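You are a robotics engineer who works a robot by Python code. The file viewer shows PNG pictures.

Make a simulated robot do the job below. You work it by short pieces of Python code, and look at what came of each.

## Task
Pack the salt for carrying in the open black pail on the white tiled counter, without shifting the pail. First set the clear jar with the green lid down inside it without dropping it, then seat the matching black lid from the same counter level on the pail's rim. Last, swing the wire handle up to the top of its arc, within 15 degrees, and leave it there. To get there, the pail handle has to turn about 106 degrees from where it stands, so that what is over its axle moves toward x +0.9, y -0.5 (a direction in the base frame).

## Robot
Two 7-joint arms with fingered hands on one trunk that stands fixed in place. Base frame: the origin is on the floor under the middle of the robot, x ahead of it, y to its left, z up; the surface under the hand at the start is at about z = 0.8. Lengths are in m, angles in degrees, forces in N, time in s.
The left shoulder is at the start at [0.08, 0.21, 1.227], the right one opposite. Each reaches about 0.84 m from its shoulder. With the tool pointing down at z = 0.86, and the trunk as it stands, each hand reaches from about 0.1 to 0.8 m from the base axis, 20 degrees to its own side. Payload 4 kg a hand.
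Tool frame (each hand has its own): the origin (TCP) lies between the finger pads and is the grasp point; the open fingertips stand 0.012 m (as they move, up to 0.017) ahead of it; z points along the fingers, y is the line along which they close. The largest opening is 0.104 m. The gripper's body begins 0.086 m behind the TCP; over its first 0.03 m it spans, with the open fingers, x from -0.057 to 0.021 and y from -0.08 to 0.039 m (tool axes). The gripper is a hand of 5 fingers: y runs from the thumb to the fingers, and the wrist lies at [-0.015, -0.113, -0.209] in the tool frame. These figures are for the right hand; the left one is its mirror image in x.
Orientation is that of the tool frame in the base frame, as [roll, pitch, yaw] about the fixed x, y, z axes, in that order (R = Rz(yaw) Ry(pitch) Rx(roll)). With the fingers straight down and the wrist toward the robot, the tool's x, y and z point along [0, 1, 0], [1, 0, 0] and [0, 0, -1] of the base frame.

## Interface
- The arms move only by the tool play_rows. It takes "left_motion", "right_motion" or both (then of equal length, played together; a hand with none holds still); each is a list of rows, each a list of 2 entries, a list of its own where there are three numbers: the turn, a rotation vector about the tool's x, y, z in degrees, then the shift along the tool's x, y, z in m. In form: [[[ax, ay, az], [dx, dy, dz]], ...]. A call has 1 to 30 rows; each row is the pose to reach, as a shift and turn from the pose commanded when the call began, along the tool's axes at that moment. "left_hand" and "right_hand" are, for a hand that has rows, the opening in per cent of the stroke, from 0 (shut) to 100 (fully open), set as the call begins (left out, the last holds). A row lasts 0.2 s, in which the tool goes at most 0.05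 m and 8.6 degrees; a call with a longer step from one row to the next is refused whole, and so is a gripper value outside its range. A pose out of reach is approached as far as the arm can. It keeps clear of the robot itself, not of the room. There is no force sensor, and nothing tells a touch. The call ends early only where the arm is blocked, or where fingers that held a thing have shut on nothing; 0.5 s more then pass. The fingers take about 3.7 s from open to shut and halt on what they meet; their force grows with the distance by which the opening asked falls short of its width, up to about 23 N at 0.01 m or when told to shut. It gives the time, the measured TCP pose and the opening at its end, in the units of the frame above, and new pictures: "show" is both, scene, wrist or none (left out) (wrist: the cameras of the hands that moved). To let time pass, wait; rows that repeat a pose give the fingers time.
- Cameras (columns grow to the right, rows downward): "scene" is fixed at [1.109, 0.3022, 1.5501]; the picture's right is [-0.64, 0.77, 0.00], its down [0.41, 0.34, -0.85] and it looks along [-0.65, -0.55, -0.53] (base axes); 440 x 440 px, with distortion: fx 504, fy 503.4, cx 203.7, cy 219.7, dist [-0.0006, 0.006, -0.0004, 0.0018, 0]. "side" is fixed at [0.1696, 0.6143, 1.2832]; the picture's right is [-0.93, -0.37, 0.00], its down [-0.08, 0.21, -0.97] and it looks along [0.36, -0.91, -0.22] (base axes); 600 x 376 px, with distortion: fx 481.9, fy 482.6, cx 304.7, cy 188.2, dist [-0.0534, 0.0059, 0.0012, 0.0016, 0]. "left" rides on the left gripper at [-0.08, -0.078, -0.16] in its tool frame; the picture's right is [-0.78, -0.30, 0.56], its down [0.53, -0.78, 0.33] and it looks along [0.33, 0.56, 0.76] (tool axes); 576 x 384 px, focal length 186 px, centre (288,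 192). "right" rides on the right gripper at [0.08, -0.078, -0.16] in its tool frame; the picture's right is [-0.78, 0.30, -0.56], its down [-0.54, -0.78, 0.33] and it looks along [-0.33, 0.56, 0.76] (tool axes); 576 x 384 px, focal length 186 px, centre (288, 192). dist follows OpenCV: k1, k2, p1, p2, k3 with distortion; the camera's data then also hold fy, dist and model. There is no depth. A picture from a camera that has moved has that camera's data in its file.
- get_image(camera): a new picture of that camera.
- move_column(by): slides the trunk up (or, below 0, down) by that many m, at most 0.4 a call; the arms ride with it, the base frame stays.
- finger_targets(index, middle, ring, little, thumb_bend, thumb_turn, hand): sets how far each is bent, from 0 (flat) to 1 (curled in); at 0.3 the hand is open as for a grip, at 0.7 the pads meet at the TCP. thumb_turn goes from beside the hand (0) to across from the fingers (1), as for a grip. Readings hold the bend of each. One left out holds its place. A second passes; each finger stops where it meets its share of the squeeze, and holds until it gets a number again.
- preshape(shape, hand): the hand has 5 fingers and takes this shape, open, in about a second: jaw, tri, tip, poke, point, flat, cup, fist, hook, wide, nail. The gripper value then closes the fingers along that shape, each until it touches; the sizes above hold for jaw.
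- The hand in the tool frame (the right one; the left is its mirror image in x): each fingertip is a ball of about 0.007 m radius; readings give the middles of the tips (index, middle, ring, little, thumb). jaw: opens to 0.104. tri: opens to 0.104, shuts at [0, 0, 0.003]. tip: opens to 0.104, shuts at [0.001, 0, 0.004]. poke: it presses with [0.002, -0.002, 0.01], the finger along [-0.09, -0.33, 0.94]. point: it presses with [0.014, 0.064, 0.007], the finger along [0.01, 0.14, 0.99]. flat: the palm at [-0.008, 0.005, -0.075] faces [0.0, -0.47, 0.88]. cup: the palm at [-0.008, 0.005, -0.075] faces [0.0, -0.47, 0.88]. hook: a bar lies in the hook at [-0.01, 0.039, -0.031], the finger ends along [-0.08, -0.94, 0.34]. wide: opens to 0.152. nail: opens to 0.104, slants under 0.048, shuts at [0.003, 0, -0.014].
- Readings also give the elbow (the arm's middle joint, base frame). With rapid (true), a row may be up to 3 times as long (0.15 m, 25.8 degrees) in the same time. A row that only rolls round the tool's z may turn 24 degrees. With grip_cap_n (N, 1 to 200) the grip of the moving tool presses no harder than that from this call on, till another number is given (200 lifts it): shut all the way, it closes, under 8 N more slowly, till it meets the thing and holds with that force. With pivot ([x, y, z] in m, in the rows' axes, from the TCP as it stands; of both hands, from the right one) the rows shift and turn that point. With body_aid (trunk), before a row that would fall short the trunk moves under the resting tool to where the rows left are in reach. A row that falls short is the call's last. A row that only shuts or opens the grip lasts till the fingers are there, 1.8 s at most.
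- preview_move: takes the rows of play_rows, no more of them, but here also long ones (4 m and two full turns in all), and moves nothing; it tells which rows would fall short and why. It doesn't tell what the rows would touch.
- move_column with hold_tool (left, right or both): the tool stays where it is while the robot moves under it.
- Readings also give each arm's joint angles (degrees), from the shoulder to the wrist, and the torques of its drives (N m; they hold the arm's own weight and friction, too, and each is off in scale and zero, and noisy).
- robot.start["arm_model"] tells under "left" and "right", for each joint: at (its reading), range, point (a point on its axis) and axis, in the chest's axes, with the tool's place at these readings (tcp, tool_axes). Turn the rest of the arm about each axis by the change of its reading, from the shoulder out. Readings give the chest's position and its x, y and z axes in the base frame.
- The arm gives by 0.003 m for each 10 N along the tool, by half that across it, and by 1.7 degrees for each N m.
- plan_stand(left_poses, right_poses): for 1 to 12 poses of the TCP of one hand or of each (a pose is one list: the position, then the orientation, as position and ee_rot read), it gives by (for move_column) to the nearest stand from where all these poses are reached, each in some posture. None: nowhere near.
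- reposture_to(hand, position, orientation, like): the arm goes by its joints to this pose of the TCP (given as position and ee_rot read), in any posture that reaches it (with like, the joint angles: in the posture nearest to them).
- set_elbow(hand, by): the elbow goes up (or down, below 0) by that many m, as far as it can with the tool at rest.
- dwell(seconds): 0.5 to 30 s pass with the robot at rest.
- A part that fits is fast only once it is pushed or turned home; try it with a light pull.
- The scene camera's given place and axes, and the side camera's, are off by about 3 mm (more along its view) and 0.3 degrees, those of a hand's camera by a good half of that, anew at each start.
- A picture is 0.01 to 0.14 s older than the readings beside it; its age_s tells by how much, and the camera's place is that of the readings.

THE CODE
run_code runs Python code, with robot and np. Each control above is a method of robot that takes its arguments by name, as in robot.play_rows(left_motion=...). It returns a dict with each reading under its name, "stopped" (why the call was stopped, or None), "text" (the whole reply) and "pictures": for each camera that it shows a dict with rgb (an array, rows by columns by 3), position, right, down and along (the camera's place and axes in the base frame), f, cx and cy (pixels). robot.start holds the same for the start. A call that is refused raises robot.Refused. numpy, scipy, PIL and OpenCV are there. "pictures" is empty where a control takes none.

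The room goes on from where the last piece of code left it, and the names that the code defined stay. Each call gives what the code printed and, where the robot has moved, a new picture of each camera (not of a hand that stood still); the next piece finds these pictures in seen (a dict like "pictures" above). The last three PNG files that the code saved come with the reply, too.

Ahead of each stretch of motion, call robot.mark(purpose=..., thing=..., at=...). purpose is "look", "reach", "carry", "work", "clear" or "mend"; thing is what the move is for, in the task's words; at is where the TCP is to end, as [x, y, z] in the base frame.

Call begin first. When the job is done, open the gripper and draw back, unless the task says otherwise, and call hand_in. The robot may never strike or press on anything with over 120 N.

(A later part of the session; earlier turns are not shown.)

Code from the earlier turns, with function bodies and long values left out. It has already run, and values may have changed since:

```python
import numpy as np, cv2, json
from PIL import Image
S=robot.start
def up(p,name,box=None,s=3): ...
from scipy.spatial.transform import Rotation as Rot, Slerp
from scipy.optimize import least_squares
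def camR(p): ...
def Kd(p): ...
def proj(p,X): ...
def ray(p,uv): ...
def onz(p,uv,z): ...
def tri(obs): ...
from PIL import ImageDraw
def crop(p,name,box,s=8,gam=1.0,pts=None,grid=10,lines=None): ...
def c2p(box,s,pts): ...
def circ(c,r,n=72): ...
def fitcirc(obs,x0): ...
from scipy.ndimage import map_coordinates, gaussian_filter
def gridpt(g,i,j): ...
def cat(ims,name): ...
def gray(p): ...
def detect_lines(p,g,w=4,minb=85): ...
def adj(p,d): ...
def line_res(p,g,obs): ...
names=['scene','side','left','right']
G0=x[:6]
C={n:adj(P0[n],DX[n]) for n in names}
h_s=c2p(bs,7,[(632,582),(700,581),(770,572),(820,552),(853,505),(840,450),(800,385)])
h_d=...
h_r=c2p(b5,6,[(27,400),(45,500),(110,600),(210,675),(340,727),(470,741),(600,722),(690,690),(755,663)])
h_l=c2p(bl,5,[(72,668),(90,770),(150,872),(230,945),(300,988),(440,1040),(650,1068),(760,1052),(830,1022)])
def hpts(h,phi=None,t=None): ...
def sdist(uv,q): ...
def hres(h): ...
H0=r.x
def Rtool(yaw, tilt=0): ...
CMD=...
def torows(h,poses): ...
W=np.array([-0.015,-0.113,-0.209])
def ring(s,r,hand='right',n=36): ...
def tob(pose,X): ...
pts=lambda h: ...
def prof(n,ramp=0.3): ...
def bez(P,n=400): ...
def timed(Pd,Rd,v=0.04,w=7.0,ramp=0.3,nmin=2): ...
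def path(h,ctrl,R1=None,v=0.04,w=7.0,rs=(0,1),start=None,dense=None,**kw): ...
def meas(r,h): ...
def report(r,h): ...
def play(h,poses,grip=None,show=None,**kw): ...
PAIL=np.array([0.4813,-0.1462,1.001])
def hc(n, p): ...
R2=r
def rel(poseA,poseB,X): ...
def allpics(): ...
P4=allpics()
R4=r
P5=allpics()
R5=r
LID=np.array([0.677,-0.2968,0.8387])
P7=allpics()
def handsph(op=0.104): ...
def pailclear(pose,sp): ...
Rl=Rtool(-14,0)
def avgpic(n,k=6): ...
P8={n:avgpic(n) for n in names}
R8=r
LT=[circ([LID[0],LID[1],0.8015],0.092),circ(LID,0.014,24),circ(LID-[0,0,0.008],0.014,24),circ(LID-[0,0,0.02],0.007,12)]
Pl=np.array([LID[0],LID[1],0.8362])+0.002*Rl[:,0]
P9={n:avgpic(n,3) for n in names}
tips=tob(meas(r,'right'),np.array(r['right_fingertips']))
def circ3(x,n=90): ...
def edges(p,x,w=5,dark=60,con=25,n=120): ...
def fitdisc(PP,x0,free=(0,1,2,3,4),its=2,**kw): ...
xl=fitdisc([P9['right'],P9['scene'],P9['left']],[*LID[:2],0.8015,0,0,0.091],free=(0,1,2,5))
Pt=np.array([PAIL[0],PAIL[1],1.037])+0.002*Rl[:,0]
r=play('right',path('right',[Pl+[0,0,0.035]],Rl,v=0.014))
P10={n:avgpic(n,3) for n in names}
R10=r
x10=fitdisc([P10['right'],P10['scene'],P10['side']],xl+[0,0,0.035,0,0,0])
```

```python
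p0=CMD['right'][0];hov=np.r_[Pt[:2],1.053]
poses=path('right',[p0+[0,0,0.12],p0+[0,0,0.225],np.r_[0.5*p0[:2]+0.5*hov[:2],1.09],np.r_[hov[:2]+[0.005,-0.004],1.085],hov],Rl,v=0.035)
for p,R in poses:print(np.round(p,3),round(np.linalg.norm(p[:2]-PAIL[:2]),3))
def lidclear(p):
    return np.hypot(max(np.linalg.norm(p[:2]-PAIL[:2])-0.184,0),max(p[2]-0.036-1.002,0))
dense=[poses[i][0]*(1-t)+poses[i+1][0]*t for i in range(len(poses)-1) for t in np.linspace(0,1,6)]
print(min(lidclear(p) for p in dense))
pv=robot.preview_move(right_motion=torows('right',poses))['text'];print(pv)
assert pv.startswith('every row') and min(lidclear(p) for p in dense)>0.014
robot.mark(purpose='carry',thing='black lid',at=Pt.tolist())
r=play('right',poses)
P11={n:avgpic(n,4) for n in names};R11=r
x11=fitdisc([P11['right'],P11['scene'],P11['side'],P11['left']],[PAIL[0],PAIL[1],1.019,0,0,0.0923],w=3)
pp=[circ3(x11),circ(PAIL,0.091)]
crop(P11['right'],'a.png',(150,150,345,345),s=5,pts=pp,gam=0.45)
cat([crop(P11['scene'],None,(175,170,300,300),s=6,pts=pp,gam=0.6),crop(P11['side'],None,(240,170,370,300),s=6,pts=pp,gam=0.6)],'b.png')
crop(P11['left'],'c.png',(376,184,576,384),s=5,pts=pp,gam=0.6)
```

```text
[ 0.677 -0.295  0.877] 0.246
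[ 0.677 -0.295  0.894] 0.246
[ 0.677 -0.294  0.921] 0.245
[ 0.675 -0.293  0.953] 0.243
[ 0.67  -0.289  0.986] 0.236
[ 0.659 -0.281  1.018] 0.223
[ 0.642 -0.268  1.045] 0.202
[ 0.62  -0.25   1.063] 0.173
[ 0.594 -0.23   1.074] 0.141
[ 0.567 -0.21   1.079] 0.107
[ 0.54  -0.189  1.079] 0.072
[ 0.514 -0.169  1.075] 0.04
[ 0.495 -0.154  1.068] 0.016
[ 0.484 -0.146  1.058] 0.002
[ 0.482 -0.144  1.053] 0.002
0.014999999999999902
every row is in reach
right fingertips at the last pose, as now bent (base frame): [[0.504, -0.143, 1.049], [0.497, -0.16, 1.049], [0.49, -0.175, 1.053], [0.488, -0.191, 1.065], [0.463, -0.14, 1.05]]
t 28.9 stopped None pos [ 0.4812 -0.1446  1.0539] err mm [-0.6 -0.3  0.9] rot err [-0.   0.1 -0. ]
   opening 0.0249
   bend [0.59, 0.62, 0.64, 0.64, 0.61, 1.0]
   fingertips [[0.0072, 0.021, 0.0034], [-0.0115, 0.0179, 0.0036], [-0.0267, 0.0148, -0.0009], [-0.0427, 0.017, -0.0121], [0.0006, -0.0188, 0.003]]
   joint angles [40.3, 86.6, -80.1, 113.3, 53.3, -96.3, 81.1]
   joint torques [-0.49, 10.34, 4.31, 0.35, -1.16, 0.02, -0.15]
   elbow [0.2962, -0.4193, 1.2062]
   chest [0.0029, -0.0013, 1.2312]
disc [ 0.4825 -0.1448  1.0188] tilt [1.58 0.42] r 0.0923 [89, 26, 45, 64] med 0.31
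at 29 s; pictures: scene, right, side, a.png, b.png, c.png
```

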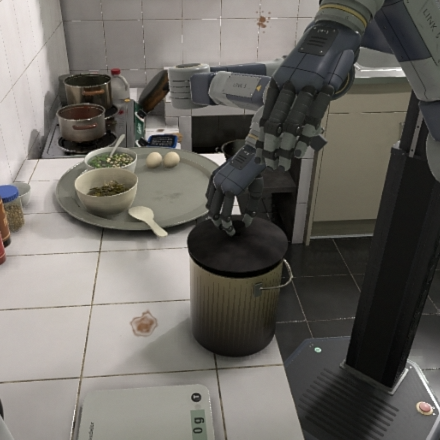

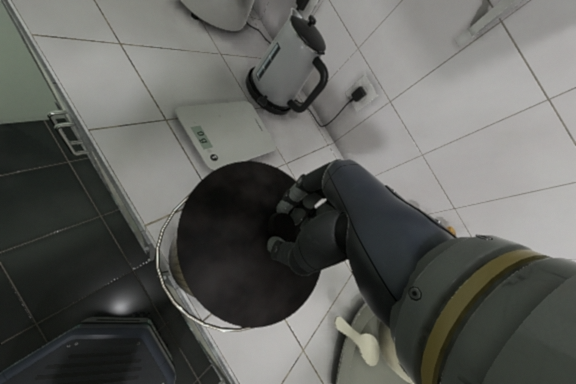

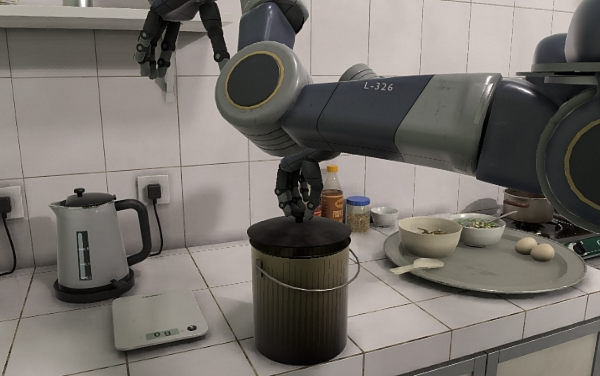

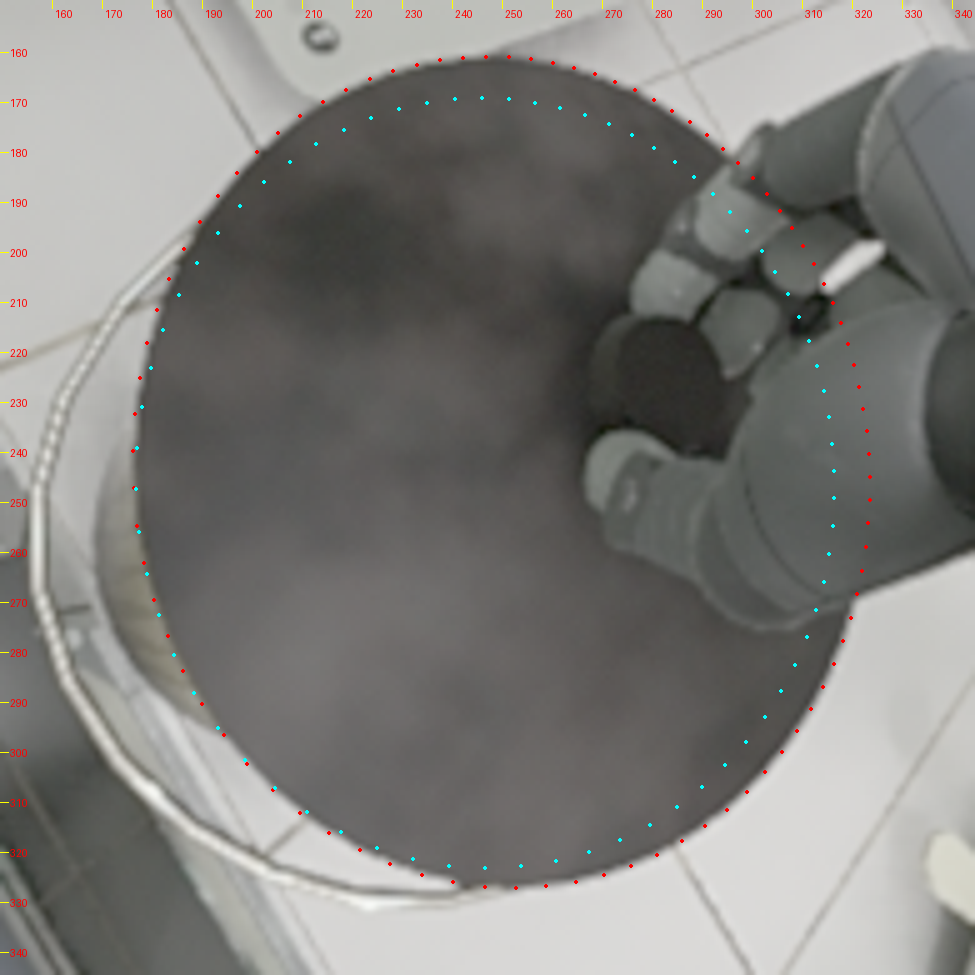

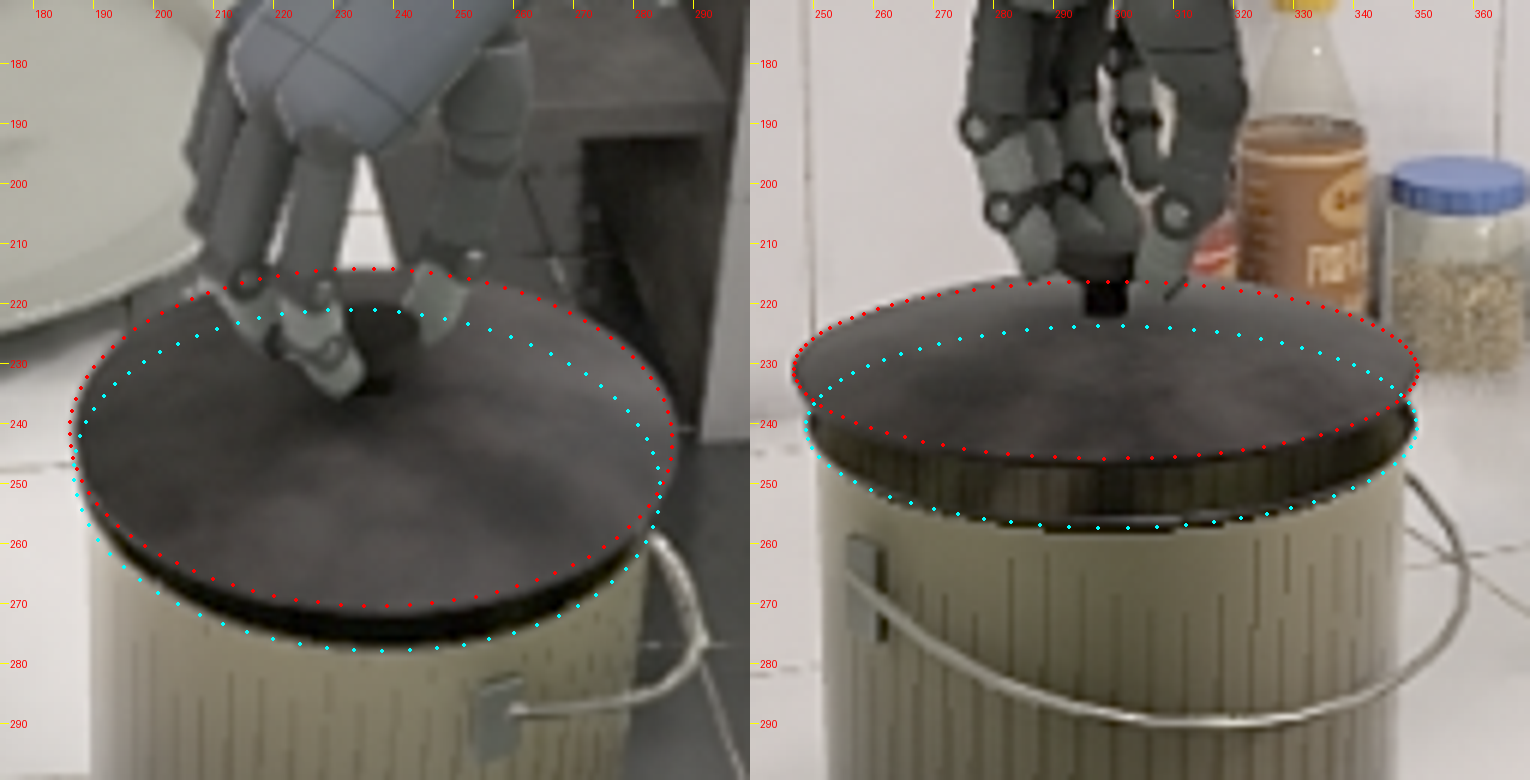

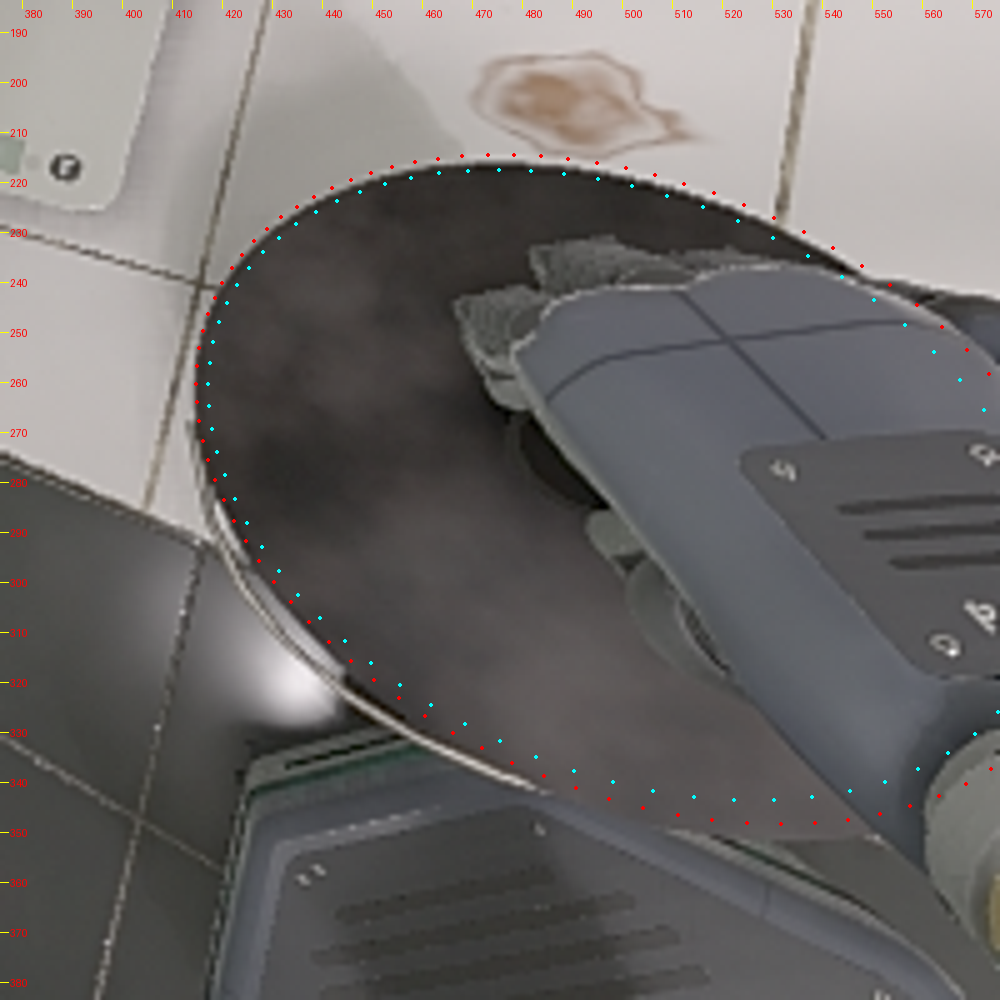

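```python
def reg(p,minb=70):
    d=np.zeros(6)
    for it in range(2):
        ob=detect_lines(adj(p,d),G0,w=3 if it==0 else 2,minb=minb)
        if len(ob)<10:return p
        rr=least_squares(lambda d:np.r_[line_res(adj(p,d),G0,ob)/0.4,d[:3]/0.0015,d[3:]/np.radians(0.2)],d,loss='soft_l1',x_scale=0.01);d=rr.x
    print('reg',len(ob),np.round(d[:3]*1000,1),np.round(np.degrees(d[3:]),2));return adj(p,d)
Lr=reg(P11['left']);Rr=reg(P11['right'])
x11=fitdisc([Rr,P11['scene'],P11['side'],Lr],[PAIL[0],PAIL[1],1.019,0,0,0.0923],w=3)
x11b=fitdisc([Rr,P11['scene'],P11['side'],Lr],[PAIL[0],PAIL[1],1.019,0,0,0.0923],w=3,free=range(6))
# rim: middle of the dark bead
def bead(p,x,w=4,n=120):
    G=gray(p);H,Wd=G.shape;uv=proj(p,circ3(x,n));out=[]
    for i,a in enumerate(uv):
        if not(8<a[0]<Wd-8 and 8<a[1]<H-8):continue
        d=uv[(i+1)%n]-uv[i-1];d/=np.linalg.norm(d);nn=np.array([-d[1],d[0]])
        s=np.arange(-w,w+.01,0.25);pr=map_coordinates(G,[a[1]+s*nn[1],a[0]+s*nn[0]],order=1)
        k=pr.argmin();lo=pr[k]
        if min(pr[0],pr[-1])-lo<25:continue
        l=np.interp(-(pr[0]+lo)/2,-np.minimum.accumulate(pr[:k+1]),s[:k+1]);h=np.interp((pr[-1]+lo)/2,np.maximum.accumulate(pr[k:]),s[k:])
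        out.append(a+nn*(l+h)/2)
    return np.array(out)
_e=edges;edges=lambda p,x,**k:bead(p,x)
xr=fitdisc([C['left'],C['right'],P9['side'],P9['scene'],reg(P4['right']),reg(P7['right']),reg(P9['left'])],[*PAIL,0,0,0.088],free=(0,1,2,5))
edges=_e
```

```text
reg 142 [ 0.3  0.2 -0.9] [-0.06 -0.16  0.05]
reg 119 [-0.1  1.2  0.8] [-0.19  0.17  0.02]
disc [ 0.482  -0.144   1.0198] tilt [1.38 0.8 ] r 0.0923 [88, 24, 47, 60] med 0.3
disc [ 0.4819 -0.144   1.0199] tilt [1.39 0.81] r 0.0922 [89, 24, 47, 60] med 0.29
reg 128 [-0.6  0.6  0.8] [-0.2   0.15  0.06]
reg 70 [-1.1  0.   2. ] [-0.08  0.02  0.02]
reg 130 [ 0.6  0.1 -1.3] [-0.08  0.    0.09]
disc [ 0.4806 -0.1453  1.0004] tilt [0. 0.] r 0.0884 [66, 59, 81, 39, 48, 29, 68] med 0.25
at 29 s; pictures: none, as the robot has not moved
```

```python
PAIL=np.array([0.4808,-0.1455,1.0005])
p0,R0=CMD['right'];dR=Rot.from_rotvec(-0.9*np.r_[x11[3:5],0]).as_matrix()
cT=np.array([0.4806,-0.1453,1.0015])
Pt=cT+dR@(p0-x11[:3]);Rt=dR@R0;print(Pt)
robot.mark(purpose='carry',thing='black lid',at=Pt.tolist())
r=play('right',path('right',[Pt+[0,0,0.011],Pt],Rt,v=0.005,rs=(0,0.6)))
P12={n:avgpic(n,4) for n in names};R12=r
Lr=reg(P12['left']);Rr=reg(P12['right'])
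x12=fitdisc([Rr,P12['scene'],P12['side'],Lr],[*cT[:2],1.004,0,0,0.0923],w=3)
pp=[circ3(x12)]
crop(Rr,'a.png',(150,150,345,345),s=5,pts=pp,gam=0.45)
cat([crop(P12['scene'],None,(175,170,300,300),s=6,gam=0.6),crop(P12['side'],None,(240,170,370,300),s=6,gam=0.6)],'b.png')
```

```text
[ 0.47998927 -0.14479702  1.03472996]
t 30.2 stopped None pos [ 0.4804 -0.146   1.0389] err mm [ 0.4 -1.2  4.2] rot err [-0.3  -0.07  0.09]
   opening 0.025
   bend [0.6, 0.62, 0.64, 0.64, 0.61, 1.0]
   fingertips [[0.0072, 0.021, 0.0034], [-0.0115, 0.0179, 0.0036], [-0.0267, 0.0148, -0.0009], [-0.0427, 0.017, -0.0121], [0.0006, -0.0188, 0.003]]
   joint angles [40.0, 85.2, -83.0, 114.1, 49.7, -95.9, 82.2]
   joint torques [-0.59, 7.55, 0.63, 0.7, -0.15, -0.04, -0.11]
   elbow [0.296, -0.4138, 1.2037]
   chest [0.0018, -0.0009, 1.2306]
reg 144 [-0.2  0.1 -0.9] [-0.07 -0.05  0.  ]
reg 115 [0.3 1.2 2. ] [-0.18  0.1   0.05]
disc [ 0.481  -0.1447  1.0048] tilt [-2.29 -0.63] r 0.0923 [86, 65, 84, 68] med 0.44
at 30 s; pictures: scene, right, side, a.png, b.png
```

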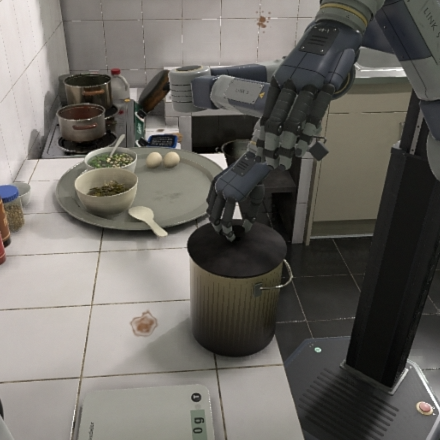

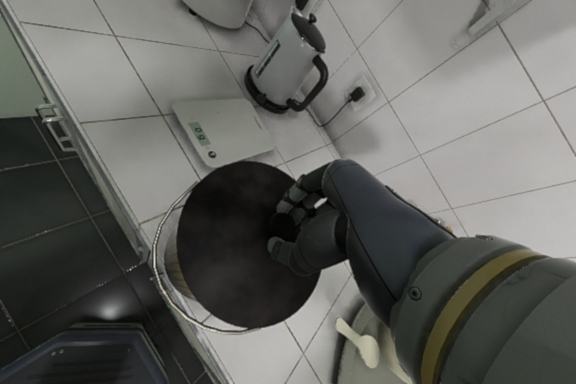

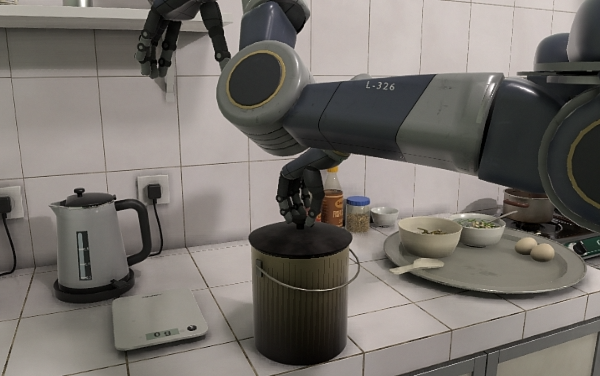

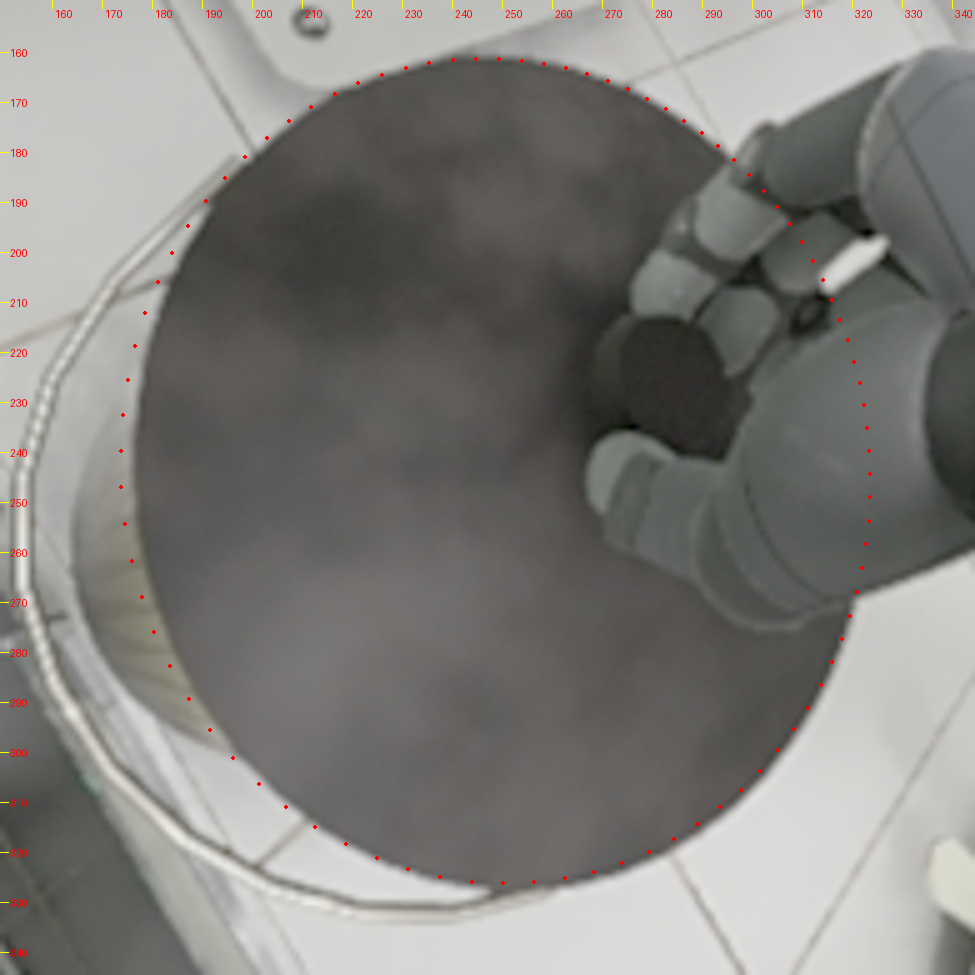

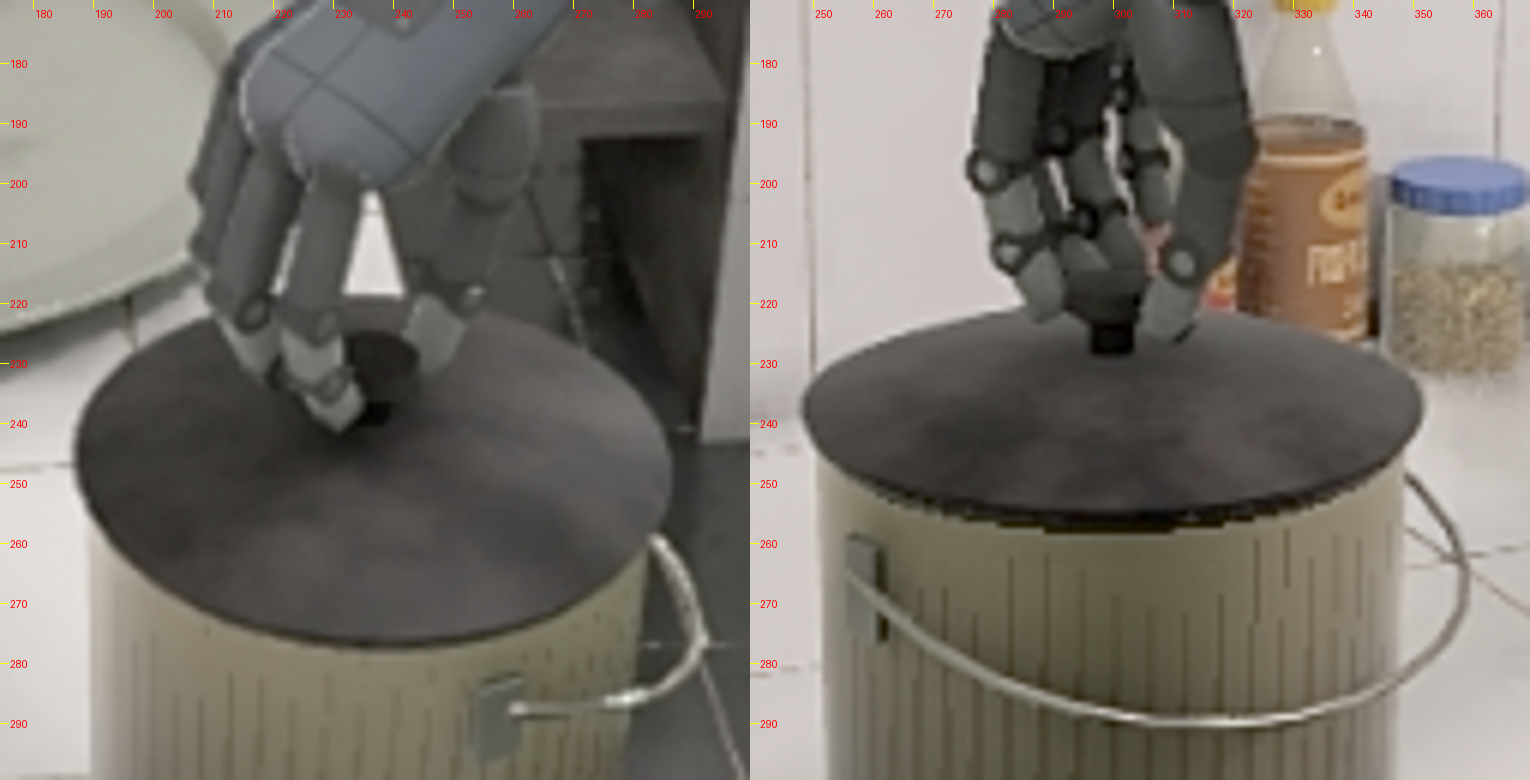

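```python
Q5=reg(P5['right']);Q7=reg(P7['right']);Q4=reg(P4['right']);Q12=Rr
w5=c2p((100,60,420,384),3,[(490,138),(420,188),(348,243),(305,298),(267,352),(245,410),(225,470),(220,530),(218,595),(228,660),(241,722),(265,782),(292,840),(337,890),(385,938),(435,960)])
w12=c2p((150,150,345,345),5,[(238,160),(175,222),(112,284),(78,338),(46,395),(33,450),(22,505),(22,560),(26,615),(42,662),(60,708),(88,752),(118,790),(158,825),(200,858),(260,885),(320,905),(400,912),(470,911),(540,893)])
w4=c2p((160,150,370,320),5,[(255,192),(190,250),(133,312),(95,375),(78,440),(78,510),(95,585),(125,642),(165,692),(225,738),(295,765),(375,778),(440,770)])
def hpoly(h,N,phi=None,n=721):
    V=hpts(h,phi,np.linspace(0,np.pi,N+1));s=np.linspace(0,N,n)
    return np.c_[[np.interp(s,np.arange(N+1),V[:,k]) for k in range(3)]].T
HO=[(C['scene'],h_s,0),(C['side'],h_d,0),(C['right'],h_r,-1),(C['left'],h_l,0),(Q5,w5,0),(Q12,w12,0),(Q4,w4,0)]
for N in(8,10,12,14,16):
    def hres(h):
        o=[]
        for p,pts,e in HO:
            uv=proj(p,hpoly(h,N));sc=np.linalg.norm(p['position']-[0.41,-0.1,0.96])/p['f']*1000
            o+=[sc*sdist(uv,np.array(q)) for q in pts];o+=list(0.3*sc*(uv[e]-pts[e]))
        return np.array(o)
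    rr=least_squares(hres,H0,x_scale=0.01,loss='soft_l1');print(N,np.round(rr.x,4),np.round(np.degrees(rr.x[[3,6]]),1),rr.cost)
    if N==12:H1=rr.x
import matplotlib;matplotlib.use('Agg');import matplotlib.pyplot as plt
def onplane(p,q,h):
    f=np.array([np.cos(h[3]),np.sin(h[3]),0]);ax=np.array([-np.sin(h[3]),np.cos(h[3]),0]);rad=-np.sin(h[6])*f+np.cos(h[6])*np.array([0,0,1]);n=np.cross(ax,rad)
    o,v=ray(p,q);X=o+v*((h[:3]-o)@n)/(v@n)-h[:3];return X@ax,X@rad
plt.figure(figsize=(12,8))
for p,pts,e in HO:plt.plot(*np.array([onplane(p,q,H1) for q in pts]).T,'.-',lw=0.5)
plt.axis('equal');plt.grid();plt.savefig('a.png')
```

```text
reg 23 [-1.1  0.9 -0.2] [ 0.03  0.02 -0.01]
reg 70 [-1.1  0.   2. ] [-0.08  0.02  0.02]
reg 128 [-0.6  0.6  0.8] [-0.2   0.15  0.06]
8 [ 0.4706 -0.1405  0.9787 -0.5553  0.0995  0.1024  1.9094] [-31.8 109.4] 99.53669549002795
10 [ 0.4688 -0.1395  0.9771 -0.5324  0.0989  0.0989  1.8897] [-30.5 108.3] 90.45601192101682
12 [ 0.4694 -0.1396  0.9775 -0.5453  0.0989  0.0994  1.8954] [-31.2 108.6] 87.4150630508669
14 [ 0.4687 -0.1393  0.9769 -0.5447  0.0985  0.0983  1.8916] [-31.2 108.4] 83.86672593690471
16 [ 0.468  -0.1386  0.9767 -0.5592  0.0981  0.0971  1.8901] [-32.  108.3] 80.93810369360767
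Traceback (most recent call last):
  File "code26", line 19, in <module>
    import matplotlib;matplotlib.use('Agg');import matplotlib.pyplot as plt
    ^^^^^^^^^^^^^^^^^
ModuleNotFoundError: No module named 'matplotlib'
at 30 s; pictures: none, as the robot has not moved
```

```python
def hframe(h,phi=None):
    ph=h[4] if phi is None else phi
    f=np.array([np.cos(h[3]),np.sin(h[3]),0]);ax=np.array([-np.sin(h[3]),np.cos(h[3]),0]);return f,ax,-np.sin(ph)*f+np.cos(ph)*np.array([0,0,1])
def hgen(h,phi=None,n=721):
    f,ax,rad=hframe(h,phi);t=np.linspace(0,np.pi,n)
    rr=np.interp(np.minimum(t,np.pi-t),np.linspace(0,np.pi/2,len(h)-5),h[5:])
    return h[:3]+np.outer(rr*np.cos(t),ax)+np.outer(rr*np.sin(t),rad)
def hres(h):
    o=[]
    for p,pts,e in HO:
        uv=proj(p,hgen(h));sc=np.linalg.norm(p['position']-[0.41,-0.1,0.96])/p['f']*1000
        o+=[sc*sdist(uv,np.array(q)) for q in pts];o+=list(0.5*sc*(uv[e]-pts[e]))
    return np.r_[o,(h[:2]-PAIL[:2])*3000,np.diff(h[5:],2)*200]
rr=least_squares(hres,np.r_[PAIL[:2],0.978,np.radians([-28,106]),np.linspace(0.098,0.112,10)],x_scale=0.01,loss='soft_l1');H2=rr.x
print(np.round(H2,4),np.degrees(H2[3:5]),rr.cost)
im=Image.new('RGB',(1200,700),'white');d=ImageDraw.Draw(im);f,ax,rad=hframe(H2);n=np.cross(ax,rad)
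for (p,pts,e),col in zip(HO,['red','green','blue','orange','black','purple','cyan']):
    for q in pts:
        o,v=ray(p,q);X=o+v*((H2[:3]-o)@n)/(v@n)-H2[:3];x,y=600+5000*(X@ax),650-5000*(X@rad);d.ellipse([x-3,y-3,x+3,y+3],fill=col)
X=hgen(H2)-H2[:3];d.line([(600+5000*(a@ax),650-5000*(a@rad)) for a in X],fill='gray');d.line([(0,650),(1200,650)],fill='gray');im.save('a.png')
print('A',tri([(C['scene'],h_s[0]),(C['side'],h_d[0]),(Q5,w5[0]),(Q12,w12[0]),(Q4,w4[0])]))
print('apex',hgen(H2)[360])
crop(Q5,'b.png',(100,60,420,384),s=3,pts=[hgen(H2)[::15]],gam=0.6)
cat([crop(P12['scene'],None,(230,240,310,310),s=8,gam=0.6,pts=[hgen(H2)[::20]]),crop(P12['side'],None,(240,230,370,300),s=8,gam=0.6,pts=[hgen(H2)[::20]])],'c.png')
```

```text
[ 0.4807 -0.146   0.978  -0.4775  1.8588  0.0974  0.0978  0.1017  0.1043
  0.1076  0.1092  0.1099  0.1102  0.1103  0.1106] [-27.35902962 106.49903541] 21.905584527521714
A (array([ 0.52540779, -0.05954348,  0.9780569 ]), [array([-0.4,  0.2]), array([-0.3, -0.4]), array([-0.9, -0.4]), array([0. , 0.2]), array([-0.2,  0.6])])
apex [ 0.3864903  -0.09723608  0.94660688]
at 30 s; pictures: a.png, b.png, c.png
```

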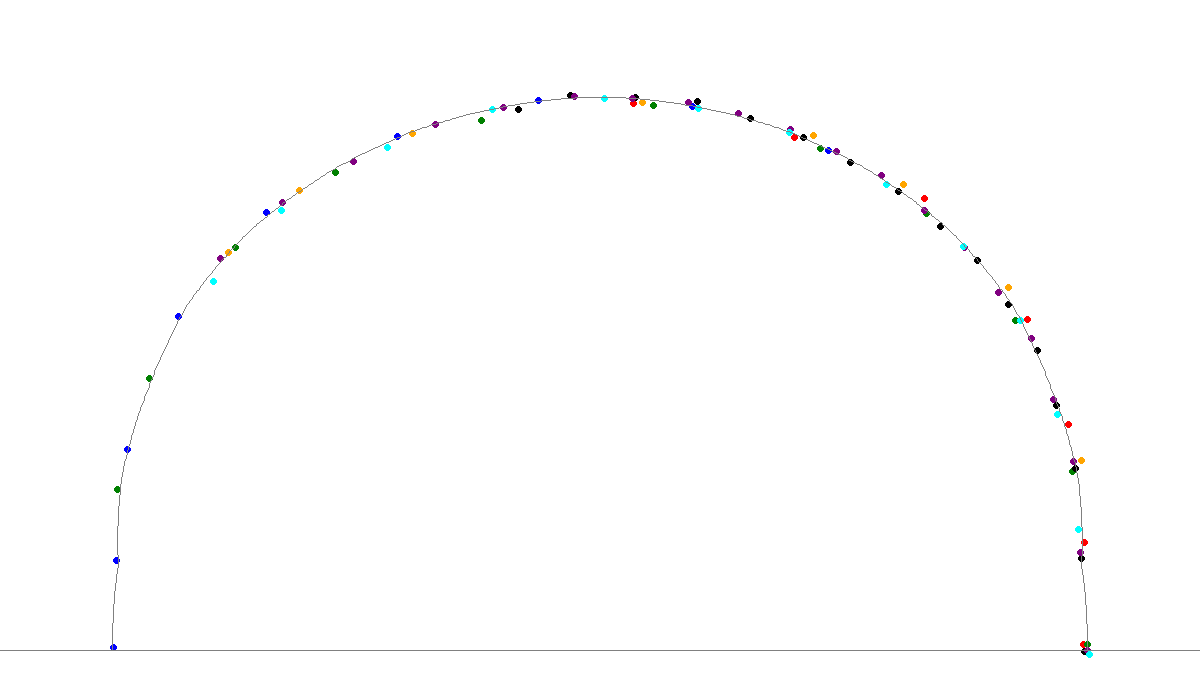

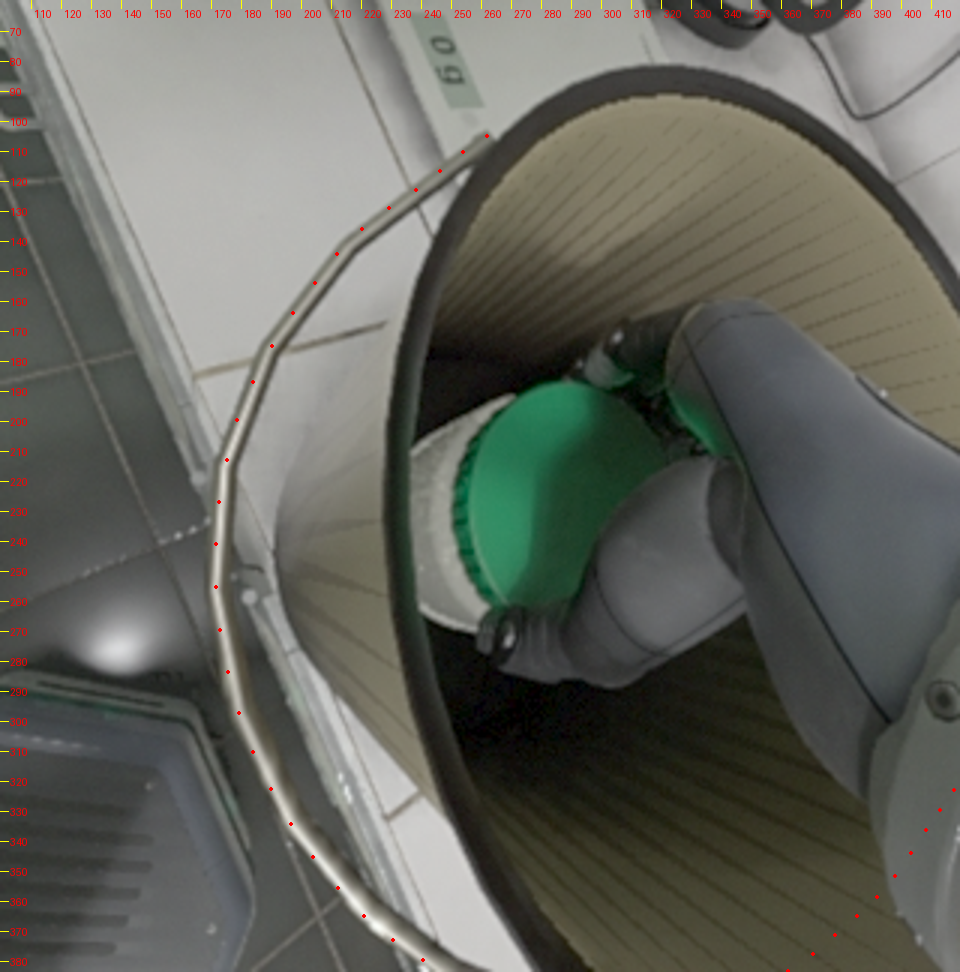

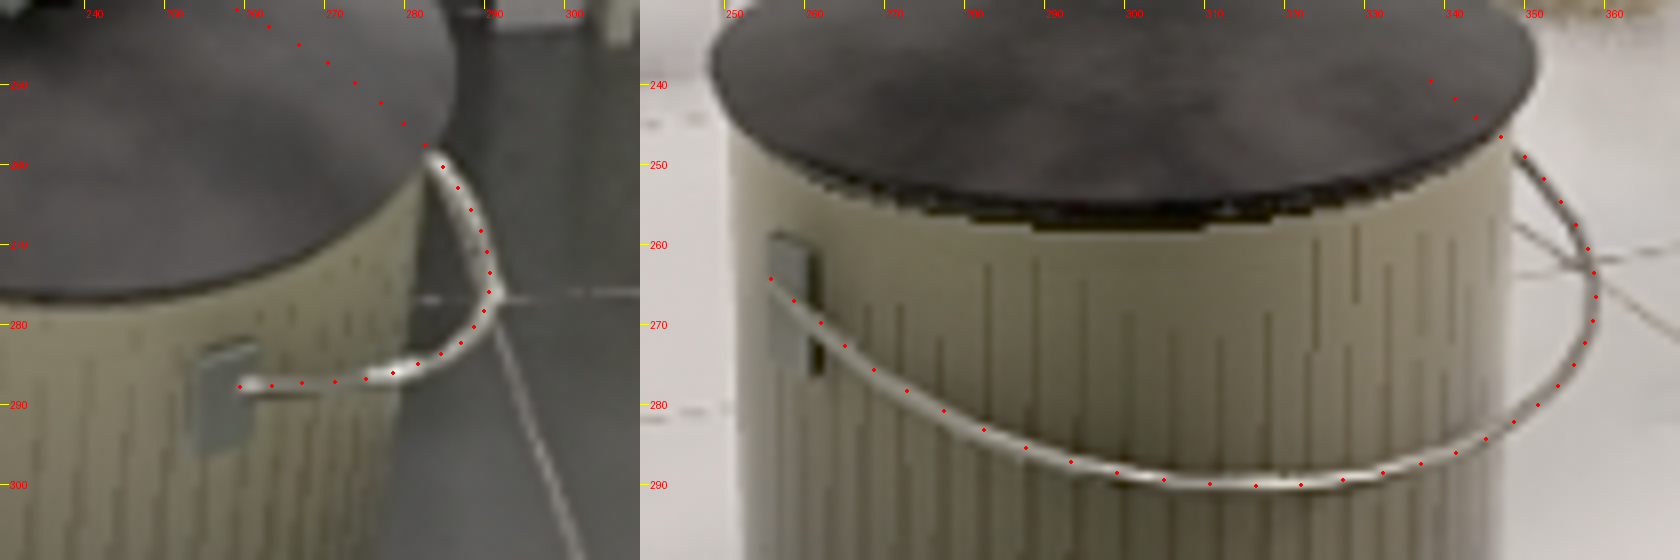

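```python
CMD['left']=meas(r,'left');print(CMD['left'],r['left_joint angles'],r['chest position'])
print([(x['left_position'],x['left_ee_rot'],x['chest position'][2]) for x in(S,R2,R4,R5,R8,R10,R11,R12)])
f,ax,rad=hframe(H2);AX=H2[:3]
def swing(alpha,tau0,spin,wT=np.array([0.002,0,0.002]),total=None,n=200):
    Wp=hgen(H2);i=int(round((90-alpha)*4));w=Wp[i];t=Wp[i-24]-Wp[i+24];t/=np.linalg.norm(t)
    y=np.cross(t,[0,0,1]);y/=np.linalg.norm(y);z=np.cross(t,y)
    R0=np.c_[t,y,z]@Rot.from_rotvec([np.radians(tau0),0,0]).as_matrix()
    total=H2[4] if total is None else np.radians(total);Ps=[];Rs=[]
    for u in np.linspace(0,1,n):
        Q=Rot.from_rotvec(ax*total*u).as_matrix();R=Q@R0@Rot.from_rotvec([np.radians(spin)*u,0,0]).as_matrix()
        Ps.append(AX+Q@(w-AX)-R@wT);Rs.append(R)
    return np.array(Ps),np.array(Rs)
WL=W*[-1,1,1]
for alpha in(0,10,20):
  for tau in(-55,-65):
    Ps,Rs=swing(alpha,tau,-65)
    seq=[(Ps[0]-0.03*Rs[0][:,2],Rs[0])]+[(Ps[k],Rs[k]) for k in(0,40,80,120,160,199)]
    pv=robot.preview_move(left_motion=torows('left',seq));print(alpha,tau,np.round(Ps[0],3),np.round(tob((Ps[0],Rs[0]),WL),3),np.round(tob((Ps[-1],Rs[-1]),WL),3),pv['text'].split('\n')[:-1])
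print(pv.keys())
```

```text
(array([0.5907, 0.0085, 1.2935]), array([[ 1.66535148e-16,  9.99986292e-01, -5.23596383e-03],
       [ 1.00000000e+00, -1.66531760e-16,  8.67361738e-19],
       [ 0.00000000e+00, -5.23596383e-03, -9.99986292e-01]])) [-9.3, 99.1, -30.4, 54.8, 23.2, -113.4, 31.6] [0.0018, -0.0009, 1.2306]
[([0.5908, 0.0087, 1.2939], [-179.7, 0.0, 90.0], 1.2278), ([0.591, 0.009, 1.2943], [-179.7, 0.0, 90.0], 1.2278), ([0.5916, 0.0092, 1.2941], [-179.7, 0.0, 90.0], 1.2255), ([0.5903, 0.0083, 1.2942], [-179.7, 0.0, 90.0], 1.227), ([0.5917, 0.0097, 1.2941], [-179.7, 0.0, 90.0], 1.2278), ([0.592, 0.0097, 1.2939], [-179.7, 0.0, 90.0], 1.228), ([0.592, 0.01, 1.2939], [-179.7, 0.0, 90.0], 1.2312), ([0.5907, 0.0085, 1.2935], [-179.7, 0.0, 90.0], 1.2306)]
0 -55 [ 0.384 -0.098  0.948] [[0.181 0.024 0.975]] [[ 0.345 -0.061  1.267]] ['left hand would fall short: row 6, 7 (row 6: the arm would meet the other arm; short by 0.015 m and 3.0 degrees; the last pose is in reach with the trunk moved by 0.1 m; with body_aid the robot looks for a place from which the rows are in reach)']
0 -65 [ 0.384 -0.098  0.947] [[0.18  0.024 0.933]] [[ 0.32  -0.048  1.237]] ['left hand would fall short: row 6, 7 (row 6: the arm would meet the other arm; short by 0.006 m and 1.0 degrees; the last pose is in reach with the trunk moved by 0.05 m; with body_aid the robot looks for a place from which the rows are in reach)']
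10 -55 [ 0.394 -0.082  0.948] [[0.215 0.073 0.976]] [[ 0.368 -0.015  1.259]] ['every row is in reach']
10 -65 [ 0.394 -0.082  0.948] [[0.216 0.075 0.935]] [[ 0.34  -0.007  1.229]] ['every row is in reach']
20 -55 [ 0.407 -0.067  0.95 ] [[0.256 0.114 0.978]] [[0.388 0.028 1.242]] ['every row is in reach']
20 -65 [ 0.407 -0.067  0.949] [[0.258 0.118 0.937]] [[0.358 0.031 1.213]] ['every row is in reach']
dict_keys(['stopped', 'text', 'every row is in reach', 'left fingertips at the last pose, as now bent (base frame)', 'pictures'])
at 30 s; pictures: scene, side
```

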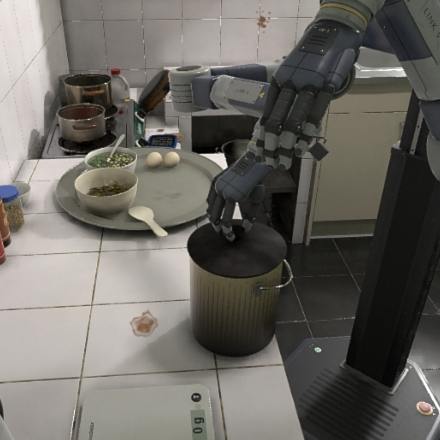

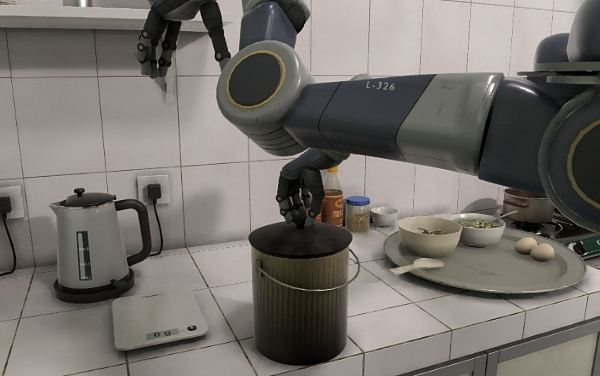

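```python
CMD['left']=(np.array([0.5913,0.0091,1.294]),CMD['left'][1])
away=np.array([0.47,-0.41,1.16]);Ra=Rtool(-14,0)
robot.mark(purpose='clear',thing='black lid',at=away.tolist())
r=play('right',[CMD['right']],grip=48)
assert r['right_opening']>0.04
p0=CMD['right'][0]
poses=path('right',[p0+[0,0,0.08],p0+[0,-0.04,0.125],away],Ra,v=0.045)
r=play('right',poses,grip=100)
P13={n:avgpic(n,4) for n in names};R13=r
Lr=reg(P13['left']);Rr=reg(P13['right'])
x13=fitdisc([Rr,P13['scene'],Lr],[*cT[:2],1.005,0,0,0.0923],w=3,free=(0,1,2))
pp=[circ3(x13,60),circ([x13[0],x13[1],x13[2]+0.0367],0.014,16)]
crop(Lr,'a.png',(376,184,576,384),s=5,pts=pp,gam=0.5)
cat([crop(P13['scene'],None,(175,190,300,300),s=6,gam=0.6,pts=pp),crop(P13['side'],None,(240,190,370,300),s=6,gam=0.6,pts=pp)],'b.png')
```

```text
t 31.6 stopped None pos [ 0.4805 -0.1456  1.0345] err mm [ 0.5 -0.8 -0.2] rot err [-0.   -0.07 -0.01]
   opening 0.049
   bend [0.51, 0.51, 0.51, 0.51, 0.52, 1.0]
   fingertips [[0.0063, 0.0324, 0.0048], [-0.0117, 0.0309, 0.003], [-0.0267, 0.0328, -0.0003], [-0.0424, 0.0344, -0.0122], [-0.0002, -0.033, 0.0028]]
   joint angles [40.1, 84.8, -83.6, 114.1, 49.4, -95.6, 82.4]
   joint torques [-0.31, 9.74, 3.75, 0.46, -1.03, -0.07, -0.12]
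   elbow [0.2963, -0.4173, 1.2004]
   chest [0.004, -0.001, 1.2314]
t 34.5 stopped None pos [ 0.4705 -0.4107  1.1606] err mm [ 0.5 -0.7  0.6] rot err [ 0.  -0.1  0.2]
   opening 0.0953
   bend [0.31, 0.3, 0.3, 0.31, 0.34, 0.97]
   fingertips [[0.0062, 0.0584, 0.0027], [-0.0113, 0.0589, 0.004], [-0.0273, 0.0594, 0.001], [-0.0426, 0.0566, -0.0189], [0.0001, -0.0593, 0.0022]]
   joint angles [77.5, 87.3, -55.8, 99.0, 72.1, -92.4, 28.8]
   joint torques [-0.7, 10.87, 3.29, 1.04, -0.57, 0.62, -0.09]
   elbow [0.1297, -0.5039, 1.2018]
   chest [0.0033, -0.0022, 1.2276]
reg 153 [ 0.6  0.4 -1.4] [-0.06 -0.09  0.06]
reg 203 [-0.  -1.2 -0.6] [-0.09  0.16 -0.05]
disc [ 0.4815 -0.1458  1.0055] tilt [0. 0.] r 0.0923 [51, 68, 73] med 0.39
at 35 s; pictures: scene, right, side, a.png, b.png
```

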